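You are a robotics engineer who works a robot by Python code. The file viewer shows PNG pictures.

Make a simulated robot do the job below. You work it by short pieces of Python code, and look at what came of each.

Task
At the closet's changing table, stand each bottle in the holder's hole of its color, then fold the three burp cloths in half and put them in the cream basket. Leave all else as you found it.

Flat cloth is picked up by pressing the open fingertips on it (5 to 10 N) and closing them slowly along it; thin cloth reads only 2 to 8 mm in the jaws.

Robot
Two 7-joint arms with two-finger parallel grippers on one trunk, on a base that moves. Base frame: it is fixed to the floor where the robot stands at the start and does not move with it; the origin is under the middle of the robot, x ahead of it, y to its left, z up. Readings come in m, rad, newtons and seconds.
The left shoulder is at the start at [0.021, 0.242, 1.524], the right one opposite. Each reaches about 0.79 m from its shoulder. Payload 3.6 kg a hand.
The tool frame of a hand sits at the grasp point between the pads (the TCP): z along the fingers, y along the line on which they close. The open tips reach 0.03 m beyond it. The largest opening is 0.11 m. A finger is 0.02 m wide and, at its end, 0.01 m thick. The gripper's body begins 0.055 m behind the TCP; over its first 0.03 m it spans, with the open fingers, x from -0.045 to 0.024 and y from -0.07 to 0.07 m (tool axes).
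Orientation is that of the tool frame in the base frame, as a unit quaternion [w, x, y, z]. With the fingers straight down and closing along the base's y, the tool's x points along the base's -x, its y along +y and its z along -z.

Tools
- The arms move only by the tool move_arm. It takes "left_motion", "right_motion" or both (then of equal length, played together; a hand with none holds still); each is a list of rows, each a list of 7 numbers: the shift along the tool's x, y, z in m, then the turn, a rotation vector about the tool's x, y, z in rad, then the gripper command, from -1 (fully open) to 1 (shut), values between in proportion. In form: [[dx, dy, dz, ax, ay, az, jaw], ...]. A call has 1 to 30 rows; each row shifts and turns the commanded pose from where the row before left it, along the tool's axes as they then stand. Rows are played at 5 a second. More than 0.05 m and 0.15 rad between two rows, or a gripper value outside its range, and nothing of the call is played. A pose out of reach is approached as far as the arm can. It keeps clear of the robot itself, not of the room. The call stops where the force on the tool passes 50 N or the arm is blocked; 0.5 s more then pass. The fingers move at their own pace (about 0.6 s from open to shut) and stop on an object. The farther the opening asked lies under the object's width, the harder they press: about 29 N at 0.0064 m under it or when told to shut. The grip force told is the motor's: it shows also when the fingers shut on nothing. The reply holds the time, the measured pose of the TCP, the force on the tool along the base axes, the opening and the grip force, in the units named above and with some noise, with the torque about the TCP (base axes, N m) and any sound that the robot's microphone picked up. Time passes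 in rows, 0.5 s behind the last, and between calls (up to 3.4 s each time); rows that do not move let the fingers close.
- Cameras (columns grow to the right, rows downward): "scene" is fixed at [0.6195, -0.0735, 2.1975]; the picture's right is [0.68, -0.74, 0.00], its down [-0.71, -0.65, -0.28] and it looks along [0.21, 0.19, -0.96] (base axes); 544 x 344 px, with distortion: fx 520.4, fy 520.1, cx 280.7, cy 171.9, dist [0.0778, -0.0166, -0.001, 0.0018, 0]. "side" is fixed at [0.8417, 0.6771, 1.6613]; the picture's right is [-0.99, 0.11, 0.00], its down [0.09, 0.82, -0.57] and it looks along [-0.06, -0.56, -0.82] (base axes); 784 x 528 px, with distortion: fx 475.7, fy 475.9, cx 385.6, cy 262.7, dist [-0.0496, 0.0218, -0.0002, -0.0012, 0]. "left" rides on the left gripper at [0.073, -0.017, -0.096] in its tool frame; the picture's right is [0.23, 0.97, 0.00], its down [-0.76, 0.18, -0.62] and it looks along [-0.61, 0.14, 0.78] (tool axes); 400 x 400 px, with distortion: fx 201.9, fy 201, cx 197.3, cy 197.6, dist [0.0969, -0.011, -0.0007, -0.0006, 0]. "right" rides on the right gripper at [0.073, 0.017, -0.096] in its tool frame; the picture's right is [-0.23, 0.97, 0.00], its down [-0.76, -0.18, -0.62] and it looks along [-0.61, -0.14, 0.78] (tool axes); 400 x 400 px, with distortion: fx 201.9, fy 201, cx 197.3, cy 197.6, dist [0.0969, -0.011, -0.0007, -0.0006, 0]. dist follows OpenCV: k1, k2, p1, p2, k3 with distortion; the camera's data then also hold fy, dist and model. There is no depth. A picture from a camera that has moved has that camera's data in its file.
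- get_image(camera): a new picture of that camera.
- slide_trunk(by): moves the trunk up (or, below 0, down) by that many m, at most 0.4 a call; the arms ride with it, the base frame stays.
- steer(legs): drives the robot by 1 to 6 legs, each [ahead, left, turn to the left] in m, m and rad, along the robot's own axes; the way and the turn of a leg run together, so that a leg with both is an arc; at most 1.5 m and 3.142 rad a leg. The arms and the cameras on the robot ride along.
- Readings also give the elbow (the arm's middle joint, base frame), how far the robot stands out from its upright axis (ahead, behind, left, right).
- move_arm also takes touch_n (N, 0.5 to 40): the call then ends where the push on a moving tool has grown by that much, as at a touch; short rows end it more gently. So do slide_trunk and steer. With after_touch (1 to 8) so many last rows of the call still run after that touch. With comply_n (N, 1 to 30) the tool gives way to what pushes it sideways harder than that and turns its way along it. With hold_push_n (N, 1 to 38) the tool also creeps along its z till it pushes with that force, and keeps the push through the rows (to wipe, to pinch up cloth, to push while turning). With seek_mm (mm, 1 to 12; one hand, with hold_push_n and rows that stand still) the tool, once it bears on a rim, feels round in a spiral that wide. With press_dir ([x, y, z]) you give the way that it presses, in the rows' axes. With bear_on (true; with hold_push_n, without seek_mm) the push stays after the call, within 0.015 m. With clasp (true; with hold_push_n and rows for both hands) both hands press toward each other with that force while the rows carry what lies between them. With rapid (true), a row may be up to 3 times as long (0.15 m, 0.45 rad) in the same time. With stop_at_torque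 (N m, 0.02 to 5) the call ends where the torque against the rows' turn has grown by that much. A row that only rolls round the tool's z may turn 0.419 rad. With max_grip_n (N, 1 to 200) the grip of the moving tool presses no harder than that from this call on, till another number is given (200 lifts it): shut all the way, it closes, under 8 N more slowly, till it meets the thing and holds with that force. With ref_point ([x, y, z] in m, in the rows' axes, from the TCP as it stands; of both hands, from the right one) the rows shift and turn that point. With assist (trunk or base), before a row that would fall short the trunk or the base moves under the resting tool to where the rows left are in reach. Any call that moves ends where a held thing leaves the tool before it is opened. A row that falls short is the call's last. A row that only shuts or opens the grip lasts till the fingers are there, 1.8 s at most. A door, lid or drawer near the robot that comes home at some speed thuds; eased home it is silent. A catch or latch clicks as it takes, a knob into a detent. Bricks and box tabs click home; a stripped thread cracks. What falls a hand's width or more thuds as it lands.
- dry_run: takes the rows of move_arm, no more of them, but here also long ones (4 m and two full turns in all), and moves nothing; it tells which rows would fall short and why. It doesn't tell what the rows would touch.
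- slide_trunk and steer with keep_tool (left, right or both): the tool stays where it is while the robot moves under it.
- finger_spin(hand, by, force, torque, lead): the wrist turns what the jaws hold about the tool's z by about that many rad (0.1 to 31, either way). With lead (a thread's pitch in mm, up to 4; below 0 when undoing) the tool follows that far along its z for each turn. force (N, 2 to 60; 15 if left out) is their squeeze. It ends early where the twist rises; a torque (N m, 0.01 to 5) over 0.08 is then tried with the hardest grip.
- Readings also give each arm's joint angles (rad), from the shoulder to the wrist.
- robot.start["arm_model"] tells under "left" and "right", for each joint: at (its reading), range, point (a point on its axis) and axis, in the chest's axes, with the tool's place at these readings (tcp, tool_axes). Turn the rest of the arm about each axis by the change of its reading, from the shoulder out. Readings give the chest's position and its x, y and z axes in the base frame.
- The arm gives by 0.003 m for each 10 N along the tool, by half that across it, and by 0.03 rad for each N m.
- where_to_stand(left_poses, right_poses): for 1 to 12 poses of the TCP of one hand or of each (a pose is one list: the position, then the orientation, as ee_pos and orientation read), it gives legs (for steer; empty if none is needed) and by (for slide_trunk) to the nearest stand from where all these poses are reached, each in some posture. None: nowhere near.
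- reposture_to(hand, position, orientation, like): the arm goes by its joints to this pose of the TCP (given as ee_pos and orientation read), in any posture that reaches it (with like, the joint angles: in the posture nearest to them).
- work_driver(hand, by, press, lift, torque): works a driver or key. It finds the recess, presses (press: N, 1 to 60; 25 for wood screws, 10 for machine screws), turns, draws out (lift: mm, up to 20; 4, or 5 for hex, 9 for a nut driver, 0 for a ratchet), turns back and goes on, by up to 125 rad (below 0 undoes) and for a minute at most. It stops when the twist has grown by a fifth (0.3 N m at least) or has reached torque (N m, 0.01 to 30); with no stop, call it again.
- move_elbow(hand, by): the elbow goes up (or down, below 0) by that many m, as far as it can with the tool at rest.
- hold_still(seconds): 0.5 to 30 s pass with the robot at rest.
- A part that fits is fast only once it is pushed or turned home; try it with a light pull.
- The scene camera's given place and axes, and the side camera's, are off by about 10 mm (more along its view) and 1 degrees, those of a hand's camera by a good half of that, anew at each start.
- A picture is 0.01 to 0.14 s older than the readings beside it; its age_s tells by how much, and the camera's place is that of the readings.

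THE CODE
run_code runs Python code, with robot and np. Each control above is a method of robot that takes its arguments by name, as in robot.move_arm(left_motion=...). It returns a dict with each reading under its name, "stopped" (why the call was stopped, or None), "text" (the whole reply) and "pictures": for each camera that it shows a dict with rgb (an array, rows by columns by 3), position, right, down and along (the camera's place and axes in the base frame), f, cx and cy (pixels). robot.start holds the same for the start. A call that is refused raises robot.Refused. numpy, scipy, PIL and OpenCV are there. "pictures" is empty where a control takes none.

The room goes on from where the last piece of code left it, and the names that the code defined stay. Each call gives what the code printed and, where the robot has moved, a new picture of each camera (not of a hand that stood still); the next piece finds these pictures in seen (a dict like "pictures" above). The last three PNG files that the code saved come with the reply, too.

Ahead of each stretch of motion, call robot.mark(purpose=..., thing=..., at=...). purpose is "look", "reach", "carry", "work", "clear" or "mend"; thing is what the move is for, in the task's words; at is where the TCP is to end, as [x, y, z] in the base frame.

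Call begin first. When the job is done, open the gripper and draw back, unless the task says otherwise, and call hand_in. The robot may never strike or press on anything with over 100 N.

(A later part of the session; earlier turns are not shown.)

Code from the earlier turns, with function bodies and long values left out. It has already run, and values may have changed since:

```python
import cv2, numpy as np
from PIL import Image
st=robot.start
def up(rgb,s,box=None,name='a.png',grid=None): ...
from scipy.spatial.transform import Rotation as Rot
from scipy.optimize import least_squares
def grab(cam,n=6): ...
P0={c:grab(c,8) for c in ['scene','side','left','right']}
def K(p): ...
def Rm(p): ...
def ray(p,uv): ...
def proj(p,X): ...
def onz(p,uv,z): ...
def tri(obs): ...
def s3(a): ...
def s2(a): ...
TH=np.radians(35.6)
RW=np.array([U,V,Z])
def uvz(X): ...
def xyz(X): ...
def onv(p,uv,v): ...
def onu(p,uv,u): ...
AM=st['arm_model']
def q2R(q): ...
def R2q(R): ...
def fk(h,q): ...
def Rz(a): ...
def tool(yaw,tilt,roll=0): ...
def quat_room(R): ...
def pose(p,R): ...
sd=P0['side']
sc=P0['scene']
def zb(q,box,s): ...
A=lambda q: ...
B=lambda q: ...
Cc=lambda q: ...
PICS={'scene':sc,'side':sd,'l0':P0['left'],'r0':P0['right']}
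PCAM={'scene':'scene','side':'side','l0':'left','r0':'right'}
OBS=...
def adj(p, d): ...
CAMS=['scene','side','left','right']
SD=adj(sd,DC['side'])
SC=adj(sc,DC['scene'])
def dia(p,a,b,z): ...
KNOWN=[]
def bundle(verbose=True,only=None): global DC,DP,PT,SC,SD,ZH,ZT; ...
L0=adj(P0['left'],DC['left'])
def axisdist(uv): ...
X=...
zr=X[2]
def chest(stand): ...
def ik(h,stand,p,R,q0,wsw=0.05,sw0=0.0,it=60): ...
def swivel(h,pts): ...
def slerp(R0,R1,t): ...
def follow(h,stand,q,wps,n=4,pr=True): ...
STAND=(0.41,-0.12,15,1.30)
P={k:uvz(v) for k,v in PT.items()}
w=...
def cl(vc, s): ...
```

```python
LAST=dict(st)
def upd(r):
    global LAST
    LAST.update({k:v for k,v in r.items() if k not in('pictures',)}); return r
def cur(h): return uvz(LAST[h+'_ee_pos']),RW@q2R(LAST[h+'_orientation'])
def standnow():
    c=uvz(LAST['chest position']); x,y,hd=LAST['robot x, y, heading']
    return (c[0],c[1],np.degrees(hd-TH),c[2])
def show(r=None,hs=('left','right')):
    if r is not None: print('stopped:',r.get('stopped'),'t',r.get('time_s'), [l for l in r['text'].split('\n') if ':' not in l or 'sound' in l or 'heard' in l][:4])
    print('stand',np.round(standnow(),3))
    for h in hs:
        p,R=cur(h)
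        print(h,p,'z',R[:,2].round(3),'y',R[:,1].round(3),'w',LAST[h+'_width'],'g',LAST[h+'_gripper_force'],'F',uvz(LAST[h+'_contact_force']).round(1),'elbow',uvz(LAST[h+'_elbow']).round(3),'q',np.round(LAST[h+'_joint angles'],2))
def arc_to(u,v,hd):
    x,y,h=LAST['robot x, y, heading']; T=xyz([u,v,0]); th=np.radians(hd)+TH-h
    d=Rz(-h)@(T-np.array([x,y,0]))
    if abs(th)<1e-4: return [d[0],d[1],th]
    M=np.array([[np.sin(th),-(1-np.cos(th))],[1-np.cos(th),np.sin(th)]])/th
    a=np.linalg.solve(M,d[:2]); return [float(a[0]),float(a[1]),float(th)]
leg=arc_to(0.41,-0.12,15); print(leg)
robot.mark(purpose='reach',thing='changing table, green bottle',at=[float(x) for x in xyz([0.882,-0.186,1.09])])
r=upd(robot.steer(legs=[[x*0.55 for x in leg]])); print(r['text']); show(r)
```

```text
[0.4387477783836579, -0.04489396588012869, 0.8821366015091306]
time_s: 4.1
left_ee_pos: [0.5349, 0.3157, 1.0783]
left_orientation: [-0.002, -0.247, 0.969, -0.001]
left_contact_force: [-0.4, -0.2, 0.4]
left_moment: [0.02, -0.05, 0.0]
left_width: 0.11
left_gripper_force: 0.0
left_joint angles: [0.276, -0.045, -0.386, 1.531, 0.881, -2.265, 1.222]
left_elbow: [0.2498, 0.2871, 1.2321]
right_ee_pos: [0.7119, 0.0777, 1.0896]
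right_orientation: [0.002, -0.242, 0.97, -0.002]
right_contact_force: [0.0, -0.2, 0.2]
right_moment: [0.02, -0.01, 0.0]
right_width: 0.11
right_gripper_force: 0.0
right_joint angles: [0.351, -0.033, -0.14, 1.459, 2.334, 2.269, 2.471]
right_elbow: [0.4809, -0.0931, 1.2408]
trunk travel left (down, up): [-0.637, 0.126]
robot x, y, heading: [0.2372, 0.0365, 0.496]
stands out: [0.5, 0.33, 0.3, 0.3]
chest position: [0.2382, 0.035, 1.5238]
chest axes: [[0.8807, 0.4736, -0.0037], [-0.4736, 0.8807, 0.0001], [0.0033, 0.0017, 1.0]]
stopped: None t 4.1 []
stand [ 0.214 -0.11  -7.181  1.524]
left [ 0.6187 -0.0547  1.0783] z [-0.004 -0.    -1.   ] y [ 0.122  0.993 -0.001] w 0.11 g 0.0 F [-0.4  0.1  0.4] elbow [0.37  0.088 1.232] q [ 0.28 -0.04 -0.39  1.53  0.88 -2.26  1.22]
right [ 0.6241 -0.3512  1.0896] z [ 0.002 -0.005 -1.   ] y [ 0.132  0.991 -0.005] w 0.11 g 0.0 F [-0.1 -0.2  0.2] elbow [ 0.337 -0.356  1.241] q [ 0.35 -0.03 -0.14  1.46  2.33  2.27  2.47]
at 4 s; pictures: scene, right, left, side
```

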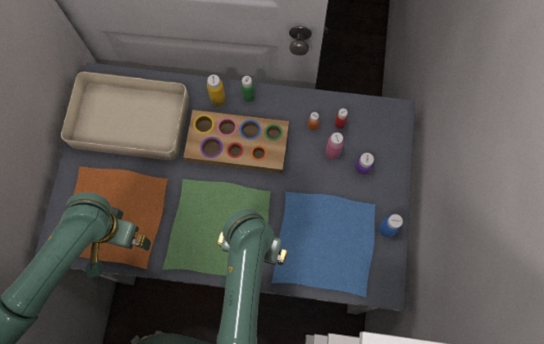

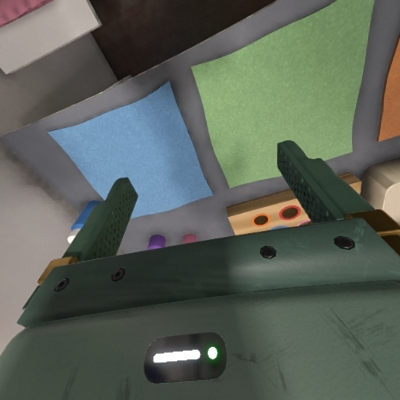

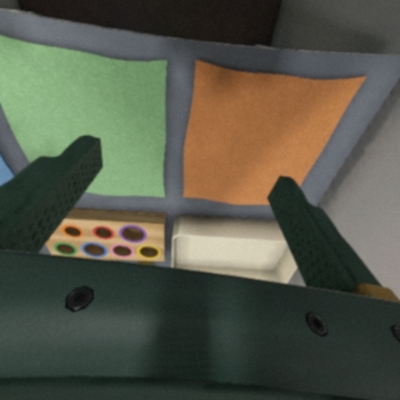

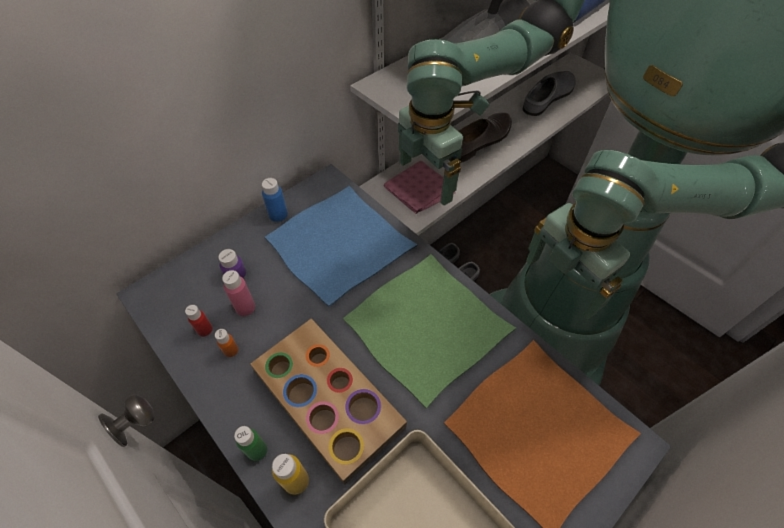

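```python
PICS['l1']=grab('left',8);PCAM['l1']='left';PICS['r1']=grab('right',8);PCAM['r1']='right'
def cal(p,c): return adj(p,DC[c])
def mosaic(key,names,name='a.png',h=12,s=10,cols=5):
    p=cal(PICS[key],PCAM[key]); im=cv2.copyMakeBorder(p['rgb'],40,40,40,40,cv2.BORDER_CONSTANT); tiles=[];org={}
    for n in names:
        q=proj(p,PT[n])[0]; x0,y0=int(round(q[0]))-h,int(round(q[1]))-h
        if not(-h<x0<p['rgb'].shape[1]-h and -h<y0<p['rgb'].shape[0]-h): continue
        t=cv2.resize(im[y0+40:y0+40+2*h,x0+40:x0+40+2*h],None,fx=s,fy=s,interpolation=cv2.INTER_CUBIC)
        c=((q-[x0,y0])+.5)*s-.5
        cv2.drawMarker(t,(int(round(c[0])),int(round(c[1]))),(255,0,0),cv2.MARKER_CROSS,10,1)
        cv2.putText(t,n,(3,14),0,0.5,(255,255,0),1); i=len(tiles)
        org[n]=(np.array([x0,y0]),np.array([(i%cols)*2*h*s,(i//cols)*2*h*s]),s); tiles.append(t)
    while len(tiles)%cols: tiles.append(np.zeros_like(tiles[0]))
    Image.fromarray(np.vstack([np.hstack(tiles[i:i+cols]) for i in range(0,len(tiles),cols)])).save(name)
    MOS[key]=org
MOS={}
def addobs(key,d,sig=0.6):
    for n,q in d.items():
        o,t,s=MOS[key][n]; OBS.append((key,n,(np.array(q)-t+.5)/s-.5+o,sig))
mosaic('l1',['or_nl','or_nr','or_fr','gr_nl','gr_fl','h_nl','Hy','Hp','Hb','Hg','Hv','Hr','Ho','t_nl'],'a.png')
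mosaic('r1',['bl_nl','bl_nr','bl_fl','gr_nr','gr_fr','gr_fl','or_fr','h_nr','h_nl','Ho','Hr'],'b.png')
```

```text
at 4 s; pictures: a.png, b.png
```

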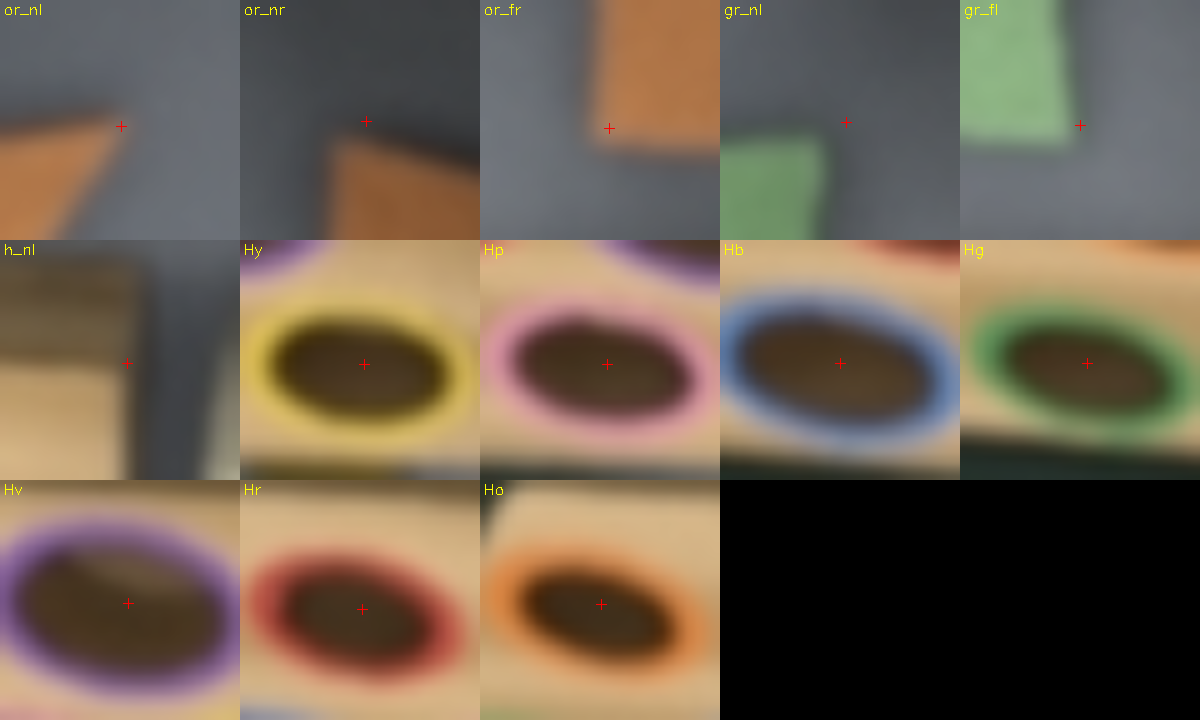

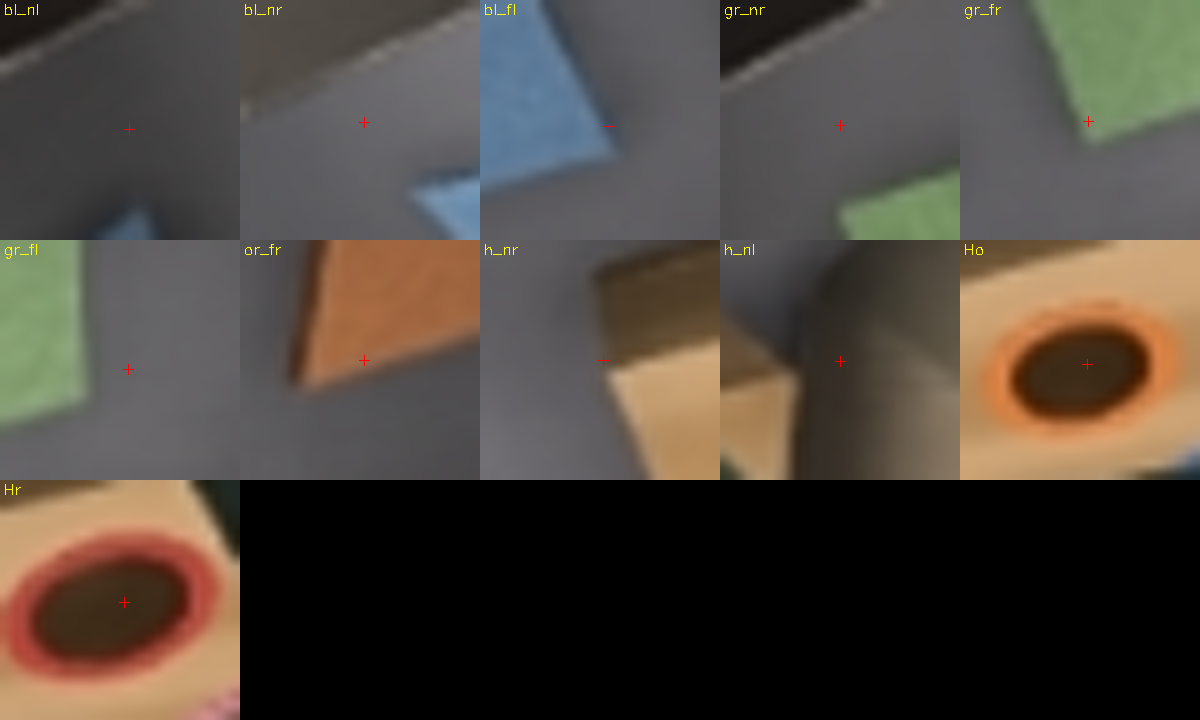

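```python
addobs('l1',{'or_nl':(132,112),'or_nr':(334,133),'or_fr':(591,148),'gr_nl':(826,135),'gr_fl':(1076,148),'h_nl':(129,367)},0.6)
addobs('l1',{'Hy':(359,369),'Hp':(603,368),'Hb':(833,368),'Hg':(1086,371),'Hv':(120,609),'Hr':(356,618),'Ho':(597,615)},0.4)
addobs('r1',{'bl_nl':(144,205),'bl_nr':(406,189),'bl_fl':(619,156),'gr_nr':(835,207),'gr_fr':(1089,146),'gr_fl':(90,401),'or_fr':(297,394),'h_nr':(607,373),'h_nl':(796,378)},0.6)
addobs('r1',{'Ho':(1080,373),'Hr':(110,609)},0.4)
bundle()
R1=cal(PICS['r1'],'right');L1=cal(PICS['l1'],'left')
print('edge',uvz(onz(R1,[(0,135),(100,93),(200,44)],ZT)),uvz(onz(L1,[(100,38),(280,48),(395,55)],ZT)))
s_=grab('side',4);up(s_['rgb'],3,box=(400,0,784,400),name='a.png')
up(PICS['r1']['rgb'],3,name='b.png')
```

```text
rms 0.48914651155759376 ZT 0.8056636717518284 ZH 0.8411183357986506
scene [ 0.0034 -0.0066  0.0052  0.0114 -0.0004 -0.0113]
side [-0.0008 -0.0002 -0.0076  0.0138 -0.0025 -0.0022]
left [ 0.0034 -0.0006  0.0135 -0.0026 -0.0021  0.0054]
right [-0.0007 -0.0012 -0.0092  0.003   0.0043  0.0077]
l0 [-0.0001  0.0007  0.0004 -0.0008  0.0004  0.0003]
l1 [ 0.0005 -0.0008  0.0002  0.0003 -0.0008  0.0006]
r1 [-0.0001 -0.0002 -0.0005  0.0005  0.0008  0.0013]
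Bb [ 0.7737 -0.6742  0.9106]
Bg [ 1.1115 -0.2448  0.903 ]
Bo [ 1.0448 -0.4415  0.8749]
Bp [ 0.9709 -0.5063  0.9191]
Br [ 1.0614 -0.5171  0.8844]
Bv [ 0.9412 -0.5955  0.8701]
By [ 1.0896 -0.1585  0.9244]
Hb [ 0.9945 -0.2689  0.8411]
Hg [ 0.995  -0.3345  0.8411]
Ho [ 0.929  -0.3025  0.8412]
Hp [ 0.994  -0.2035  0.8411]
Hr [ 0.9286 -0.2369  0.8412]
Hv [ 0.928  -0.1715  0.8411]
Hy [ 0.9933 -0.138   0.8411]
bl_fl [ 0.8388 -0.3908  0.8085]
bl_fr [ 0.8374 -0.6368  0.8075]
bl_nl [ 0.5888 -0.3849  0.8074]
bl_nr [ 0.5874 -0.6317  0.8079]
gr_fl [ 0.8358 -0.1018  0.8085]
gr_fr [ 0.8345 -0.3494  0.8077]
gr_nl [ 0.5865 -0.0969  0.8074]
gr_nr [ 0.5846 -0.3451  0.8076]
h_fl [ 1.0313 -0.0982  0.8411]
h_fr [ 1.0339 -0.3732  0.8411]
h_nl [ 0.8881 -0.1003  0.8411]
h_nr [ 0.8905 -0.3751  0.8411]
or_fr [ 0.8325 -0.0613  0.8075]
or_nl [0.5835 0.191  0.807 ]
or_nr [ 0.5819 -0.0569  0.808 ]
t_fr [ 1.161  -0.7204  0.8053]
t_nl [0.561  0.2356 0.8055]
t_nr [ 0.5703 -0.7302  0.8055]
edge [[ 0.5678 -0.7147  0.8057]
 [ 0.5673 -0.5017  0.8057]
 [ 0.566  -0.3226  0.8057]] [[ 0.5766 -0.1854  0.8057]
 [ 0.5615  0.0574  0.8057]
 [ 0.5605  0.2139  0.8057]]
at 4 s; pictures: a.png, b.png
```

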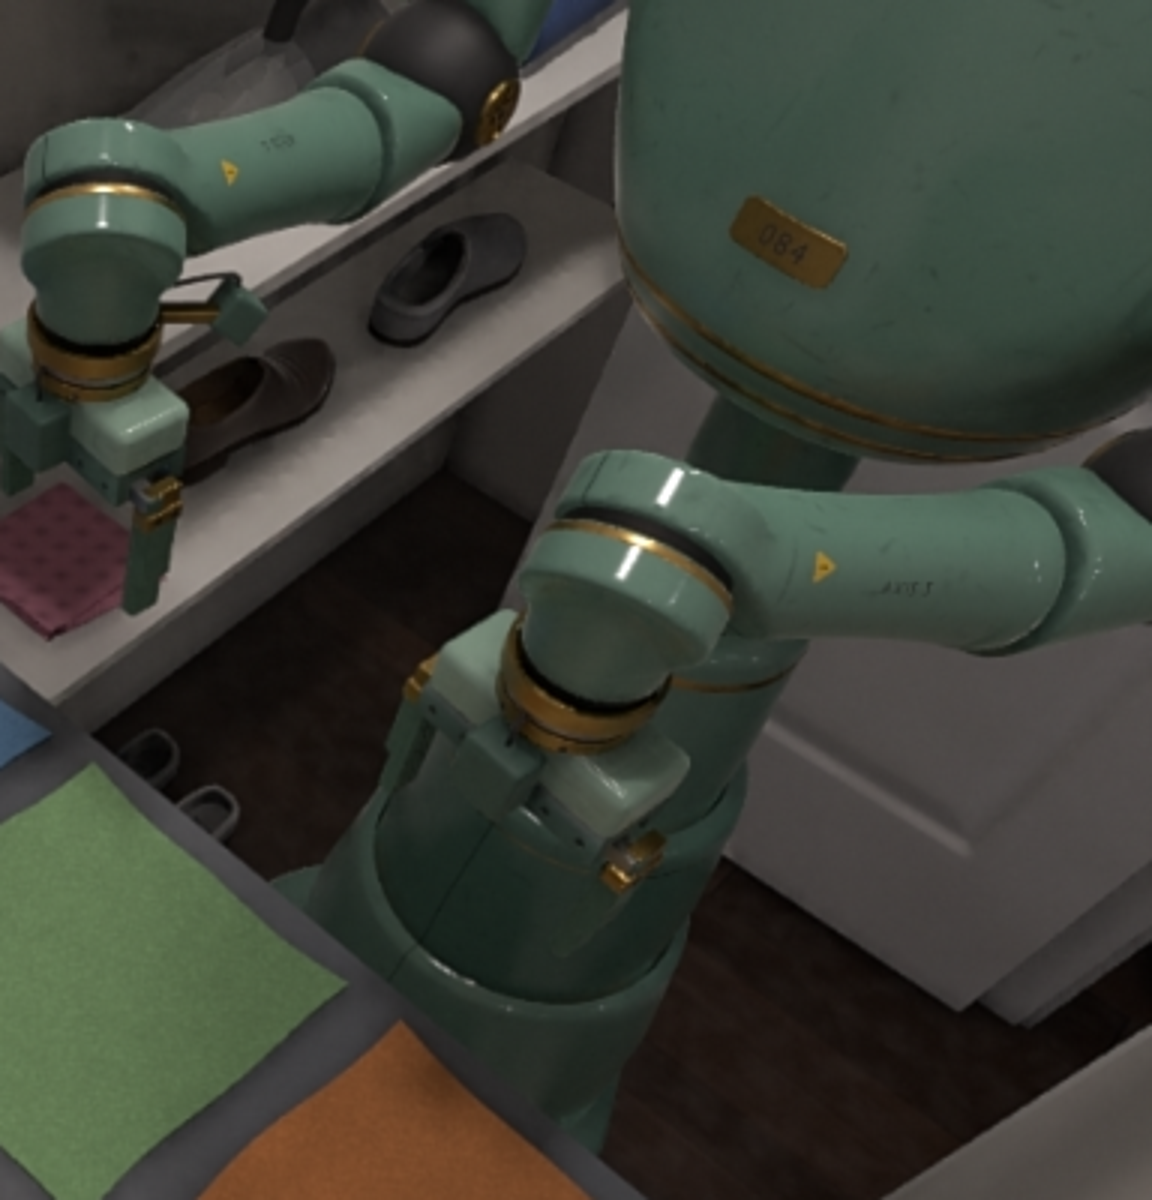

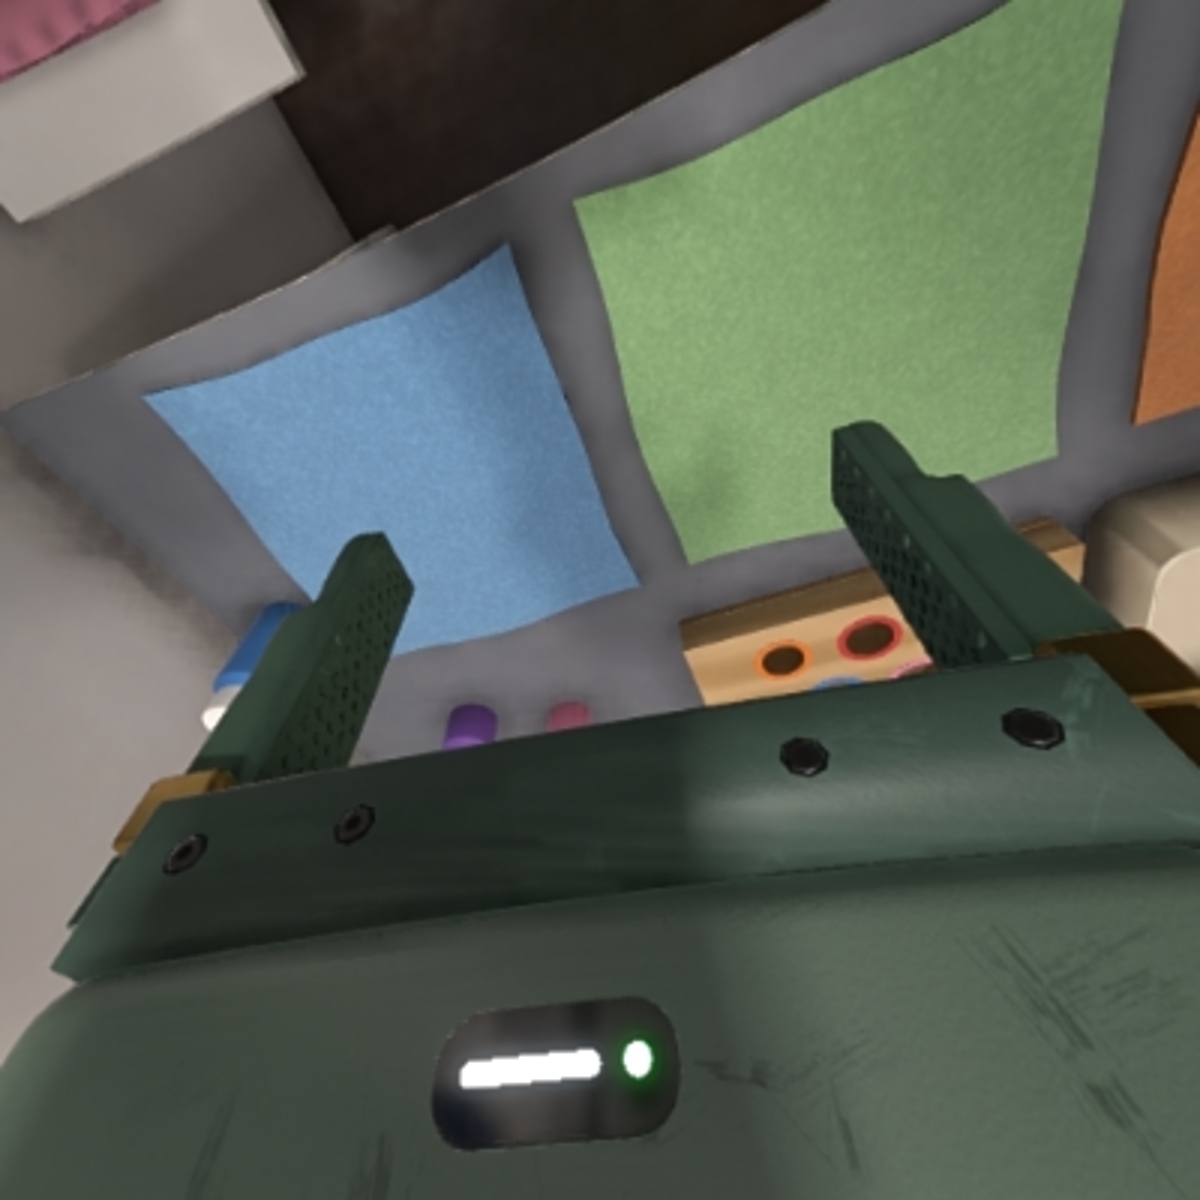

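```python
leg=arc_to(0.412,-0.12,15); print(leg)
r=upd(robot.steer(legs=[leg])); print(r['text']); show(r)
```

```text
[0.1978671169786754, -0.025220256906890986, 0.38713660150913065]
time_s: 7.0
left_ee_pos: [0.5732, 0.5152, 1.0788]
left_orientation: [-0.001, -0.432, 0.902, -0.002]
left_contact_force: [-0.2, -0.4, 0.4]
left_moment: [0.04, -0.03, -0.02]
left_width: 0.11
left_gripper_force: 0.1
left_joint angles: [0.276, -0.045, -0.386, 1.531, 0.881, -2.265, 1.222]
left_elbow: [0.321, 0.3789, 1.232]
right_ee_pos: [0.828, 0.3635, 1.0897]
right_orientation: [0.002, -0.427, 0.904, -0.001]
right_contact_force: [0.2, -0.1, 0.1]
right_moment: [0.02, 0.01, 0.0]
right_width: 0.11
right_gripper_force: 0.1
right_joint angles: [0.351, -0.033, -0.14, 1.459, 2.334, 2.269, 2.471]
right_elbow: [0.68, 0.1182, 1.2411]
trunk travel left (down, up): [-0.637, 0.126]
robot x, y, heading: [0.4087, 0.1422, 0.893]
stands out: [0.5, 0.29, 0.3, 0.3]
chest position: [0.4073, 0.1416, 1.5239]
chest axes: [[0.6308, 0.776, -0.0034], [-0.776, 0.6308, 0.0003], [0.0024, 0.0024, 1.0]]
stopped: None t 7.0 []
stand [ 0.414 -0.122 15.565  1.524]
left [0.766  0.0852 1.0788] z [-0.003 -0.004 -1.   ] y [-0.269  0.963 -0.003] w 0.11 g 0.1 F [-0.4 -0.2  0.4] elbow [0.482 0.121 1.232] q [ 0.28 -0.04 -0.39  1.53  0.88 -2.26  1.22]
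right [ 0.8848 -0.1864  1.0897] z [ 0.004 -0.003 -1.   ] y [-0.258  0.966 -0.004] w 0.11 g 0.1 F [ 0.1 -0.2  0.1] elbow [ 0.622 -0.3    1.241] q [ 0.35 -0.03 -0.14  1.46  2.33  2.27  2.47]
at 7 s; pictures: scene, right, left, side
```

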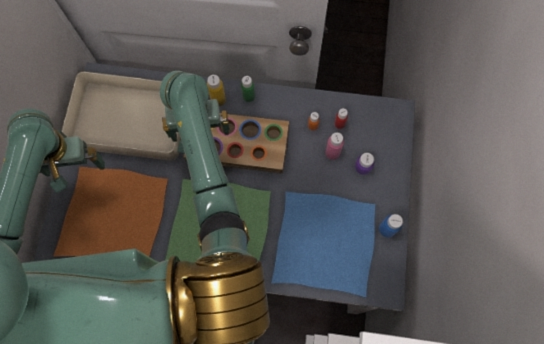

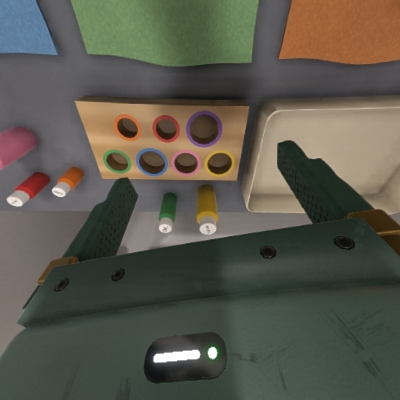

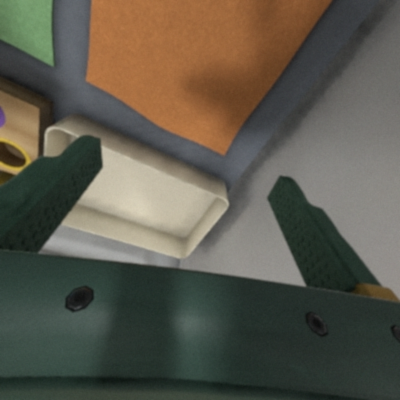

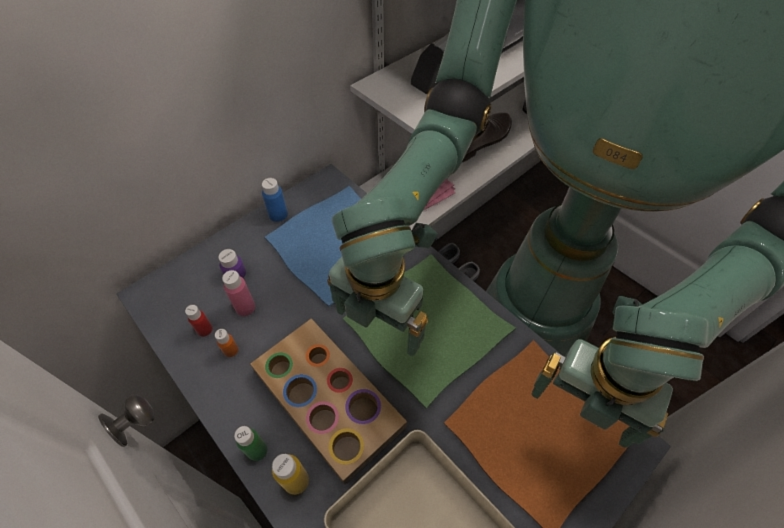

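```python
PICS['l2']=grab('left',8);PCAM['l2']='left';PICS['r2']=grab('right',8);PCAM['r2']='right'
mosaic('r2',['Hy','Hp','Hb','Hg','Hv','Hr','Ho','h_nl','h_nr','h_fl','h_fr','By','Bg','Bo','Br','bl_fl','gr_fr','gr_fl','or_fr'],'a.png',h=20,s=7)
box=(80,120,330,260)
p=cal(PICS['r2'],'right'); im=np.array(up(p['rgb'],6,box=box,name='b.png'))
def drawtool(im,p,h,box,s,w=None):
    t=np.array(LAST[h+'_ee_pos']);R=q2R(LAST[h+'_orientation']); w=LAST[h+'_width'] if w is None else w
    for sg in(-1,1):
        for z in (0.03,0.0):
            c=[t+R@np.array([x,sg*(w/2+y),z]) for x,y in[(-.01,0),(.01,0),(.01,.01),(-.01,.01)]]
            q=(proj(p,c)+.5-np.array(box[:2]))*s-.5
            cv2.polylines(im,[np.round(q).astype(np.int32)],True,(255,255,0),1)
drawtool(im,p,'right',box,6);Image.fromarray(im).save('b.png')
p=cal(PICS['l2'],'left'); box=(50,110,330,260); im=np.array(up(p['rgb'],5,box=box,name='c.png'));drawtool(im,p,'left',box,5);Image.fromarray(im).save('c.png')
```

```text
at 7 s; pictures: a.png, b.png, c.png
```

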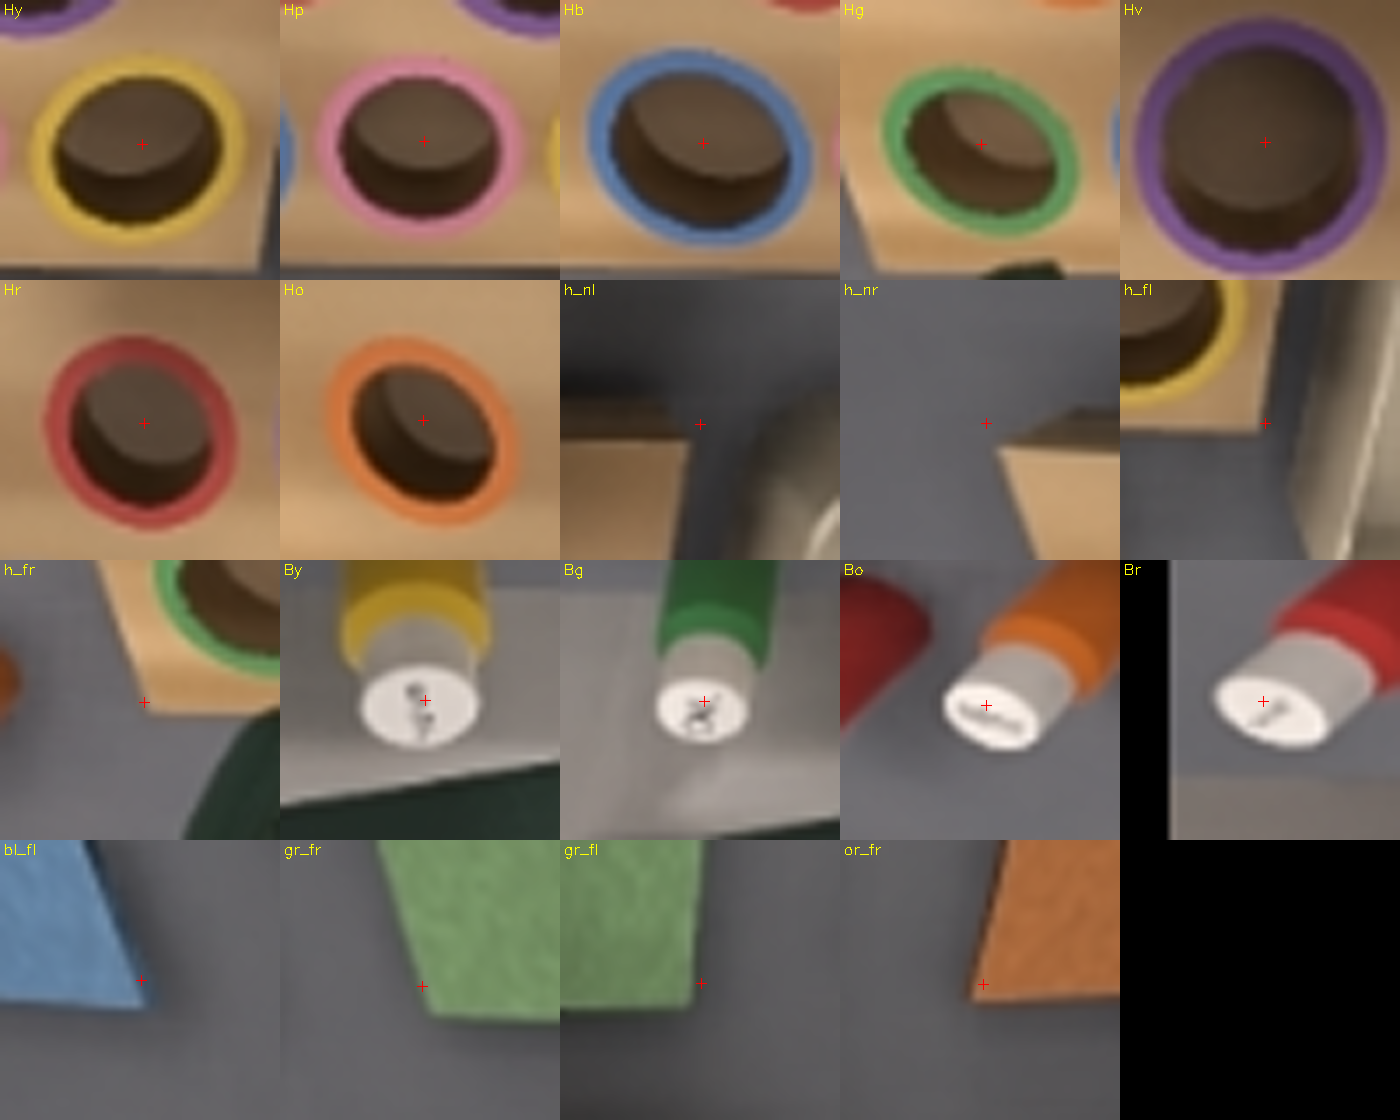

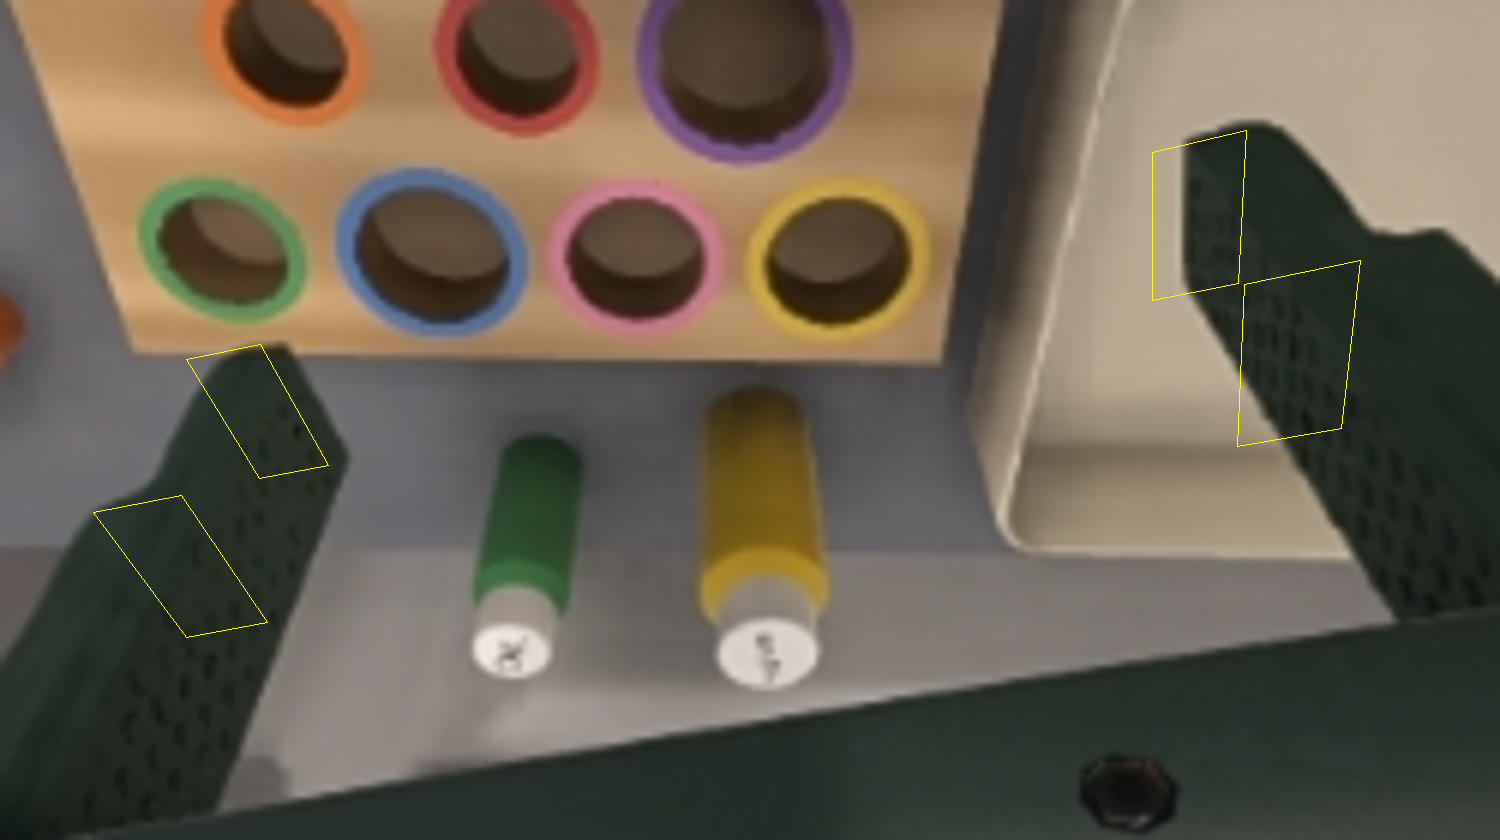

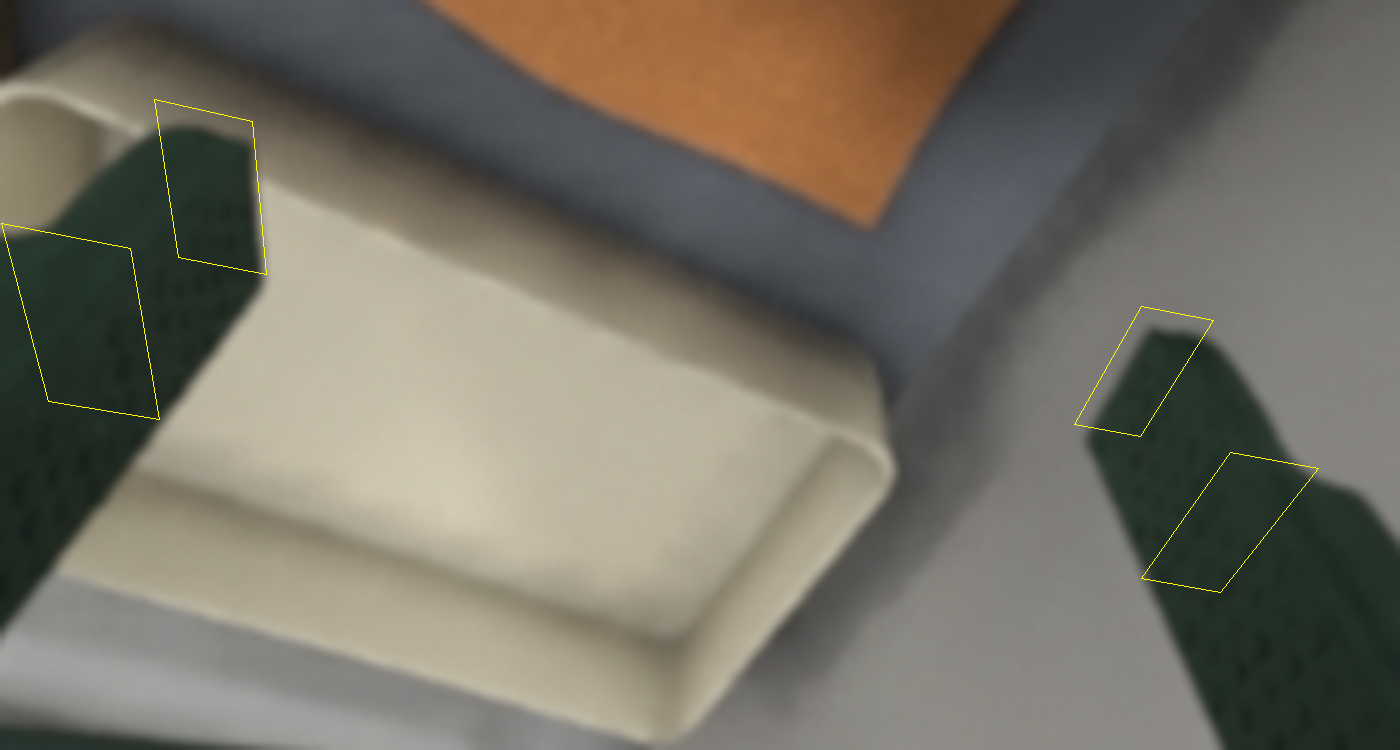

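```python
addobs('r2',{'Hy':(138,150),'Hp':(420,147),'Hb':(700,150),'Hg':(981,153),'Hv':(1260,149),'Hr':(141,434),'Ho':(423,433),'By':(420,706),'Bg':(702,710),'Bo':(992,716),'Br':(1271,711)},0.3)
addobs('r2',{'h_nl':(692,441),'h_nr':(996,447),'h_fl':(1260,432),'h_fr':(150,712),'bl_fl':(150,1009),'gr_fr':(431,1015),'gr_fl':(691,1007),'or_fr':(970,1001)},0.6)
TOOLK=[]
for h,key,box,s,qs in(('right','r2',(80,120),6,[(287,344),(349,457),(1185,139),(1185,287)]),('left','l2',(50,110),5,[(252,140),(265,285),(1152,329),(1088,438)])):
    t=np.array(LAST[h+'_ee_pos']);R=q2R(LAST[h+'_orientation'])
    for (x,y),q in zip([(.01,-.055),(-.01,-.055),(.01,.055),(-.01,.055)],qs): TOOLK.append((key,t+R@np.array([x,y,0.03]),zb(q,box,s),0.8))
def bundle(verbose=True,only=None):
    global DC,PT,ZT,ZH,DP,SD,SC,P
    names=sorted({o[1] for o in OBS})
    hp=[k for k in PICS if PCAM[k] in('left','right') and any(o[0]==k for o in OBS)]
    X0=[PT[n] if n in PT else tri([(PICS[o[0]],o[2]) for o in OBS if o[1]==n])[0] for n in names]
    x0=np.r_[np.concatenate([DC[c] for c in CAMS]),ZT,ZH,np.ravel(X0),np.zeros(6*len(hp))]
    idx={n:i for i,n in enumerate(names)}
    byp={k:[o for o in OBS if o[0]==k] for k in PICS}
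    def rs(p,X,os_): return ((proj(p,X)-np.array([o[2] for o in os_]))/np.array([o[3] for o in os_])[:,None]).ravel()
    def f(x):
        d=x[:24].reshape(4,6); zt,zh=x[24:26]; X=x[26:26+3*len(names)].reshape(-1,3); dp=x[26+3*len(names):].reshape(-1,6)
        res=[(d[:2]/np.array([.007,.007,.012,.012,.012,.012])).ravel(),(d[2:]/np.array([.005,.005,.010,.008,.008,.008])).ravel(),(dp/np.array([.002]*3+[.004]*3)).ravel()]
        for k,os_ in byp.items():
            dc=d[CAMS.index(PCAM[k])]
            kn=[o for o in TOOLK if o[0]==k]
            if kn: res.append(rs(adj(PICS[k],dc),[o[1] for o in kn],kn))
            if not os_: continue
            p=adj(PICS[k],dc+(dp[hp.index(k)] if k in hp else 0))
            res.append(rs(p,X[[idx[o[1]] for o in os_]],os_))
            kn=[o for o in KNOWN if o[0]==k]
            if kn: res.append(rs(p,[o[1] for o in kn],kn))
        for n in names:
            if n[:2] in('or','gr','bl'): res.append([(X[idx[n],2]-zt-0.002)/0.001])
            if n[:2]=='t_': res.append([(X[idx[n],2]-zt)/0.001])
            if n[0] in 'hH': res.append([(X[idx[n],2]-zh)/0.0004])
        return np.concatenate(res)
    s=least_squares(f,x0,loss='soft_l1',f_scale=2,x_scale=0.001)
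    x=s.x; DC={c:x[6*i:6*i+6] for i,c in enumerate(CAMS)}; ZT,ZH=x[24:26]
    PT={n:x[26+3*i:29+3*i] for n,i in idx.items()}; P={k:uvz(v) for k,v in PT.items()}
    DP={k:x[26+3*len(names):].reshape(-1,6)[i] for i,k in enumerate(hp)}
    SD=adj(sd,DC['side']);SC=adj(sc,DC['scene'])
    if verbose:
        print('rms',np.sqrt(np.mean(s.fun**2)),'ZT',ZT,'ZH',ZH)
        for c in CAMS: print(c,DC[c])
        for k in DP: print(k,DP[k])
        for n in names:
            if only is None or n[0] in only: print(n,P[n])
bundle()
for o in TOOLK: print(proj(cal(PICS[o[0]],PCAM[o[0]]),o[1])[0]-o[2])
# draw bottle and hole models on the close view
def circ(c,r,z=None,n=48):
    a=np.linspace(0,2*np.pi,n); c=np.array(c,float)
    return np.c_[c[0]+r*np.cos(a),c[1]+r*np.sin(a),np.full(n,c[2] if z is None else z)]
def draw(im,p,X,box,s,col=(0,255,255)):
    q=(proj(p,X)+.5-np.array(box[:2]))*s-.5
    cv2.polylines(im,[np.round(q*16).astype(np.int32)],False,col,1,cv2.LINE_AA,4)
HD={'y':.0473,'p':.0452,'b':.0488,'g':.0391,'v':.0505,'r':.0351,'o':.0338}
CD={'y':.0329,'g':.0273,'o':.0234,'r':.0248,'p':.032,'v':.0357,'b':.0347}
BD={k:v-0.005 for k,v in HD.items()}
p=adj(PICS['r2'],DC['right']+DP['r2']);box=(0,95,260,245);s=6
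im=np.array(up(p['rgb'],s,box=box,name='a.png'))
for k in HD:
    draw(im,p,circ(PT['H'+k],HD[k]/2),box,s);draw(im,p,circ(PT['H'+k],HD[k]/2,ZH-0.028),box,s,(255,0,255))
    b=PT['B'+k];draw(im,p,circ(b,CD[k]/2),box,s);draw(im,p,circ(b,CD[k]/2,b[2]-0.02),box,s);draw(im,p,circ(b,BD[k]/2,ZT),box,s)
Image.fromarray(im).save('a.png')
```

```text
rms 0.5130078574513866 ZT 0.8006838857203427 ZH 0.8364050037943219
scene [ 0.0041 -0.0069 -0.0011  0.0108  0.0025 -0.0088]
side [-0.004  -0.0016 -0.0098  0.0122 -0.0021  0.0008]
left [ 0.0029 -0.003   0.0155 -0.0028 -0.0049  0.0057]
right [-0.0034  0.0003 -0.008   0.0077  0.0002  0.0111]
l0 [-0.0005  0.0006 -0.     -0.0007  0.      0.0014]
l1 [ 0.0005 -0.0004  0.0002 -0.0001 -0.0016  0.0022]
r1 [-0.0001 -0.0004  0.0001  0.0004  0.002   0.0004]
r2 [ 0.0016 -0.0007 -0.0014  0.0023 -0.0004  0.0008]
Bb [ 0.7735 -0.6809  0.9066]
Bg [ 1.115  -0.2492  0.9   ]
Bo [ 1.0474 -0.447   0.8711]
Bp [ 0.9726 -0.5121  0.9156]
Br [ 1.0638 -0.5234  0.8807]
Bv [ 0.9425 -0.6021  0.866 ]
By [ 1.0932 -0.1623  0.9207]
Hb [ 0.997  -0.2734  0.8363]
Hg [ 0.9974 -0.3396  0.8364]
Ho [ 0.9311 -0.3069  0.8365]
Hp [ 0.9966 -0.2074  0.8363]
Hr [ 0.9308 -0.2408  0.8365]
Hv [ 0.9301 -0.1749  0.8363]
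Hy [ 0.9961 -0.1413  0.8364]
bl_fl [ 0.8404 -0.3956  0.8036]
bl_fr [ 0.8378 -0.6436  0.8025]
bl_nl [ 0.5882 -0.3887  0.8025]
bl_nr [ 0.5859 -0.6377  0.8029]
gr_fl [ 0.8383 -0.104   0.8035]
gr_fr [ 0.8363 -0.3536  0.8027]
gr_nl [ 0.5866 -0.0985  0.8024]
gr_nr [ 0.5841 -0.3485  0.8026]
h_fl [ 1.0348 -0.1013  0.8364]
h_fr [ 1.0367 -0.3784  0.8364]
h_nl [ 0.8907 -0.1028  0.8365]
h_nr [ 0.8926 -0.3797  0.8364]
or_fr [ 0.8345 -0.0634  0.8027]
or_nl [0.5845 0.1913 0.802 ]
or_nr [ 0.5821 -0.0582  0.803 ]
t_fr [ 1.1639 -0.7292  0.8004]
t_nl [0.5619 0.2364 0.8006]
t_nr [ 0.5684 -0.7369  0.8005]
[-0.3231 -0.8714]
[0.466  0.5301]
[-0.0072 -0.0619]
[-0.2931  0.5233]
[ 0.0113 -0.4015]
[0.207  1.1446]
[ 0.3306 -1.3609]
[-0.6183  0.54  ]
at 7 s; pictures: a.png
```

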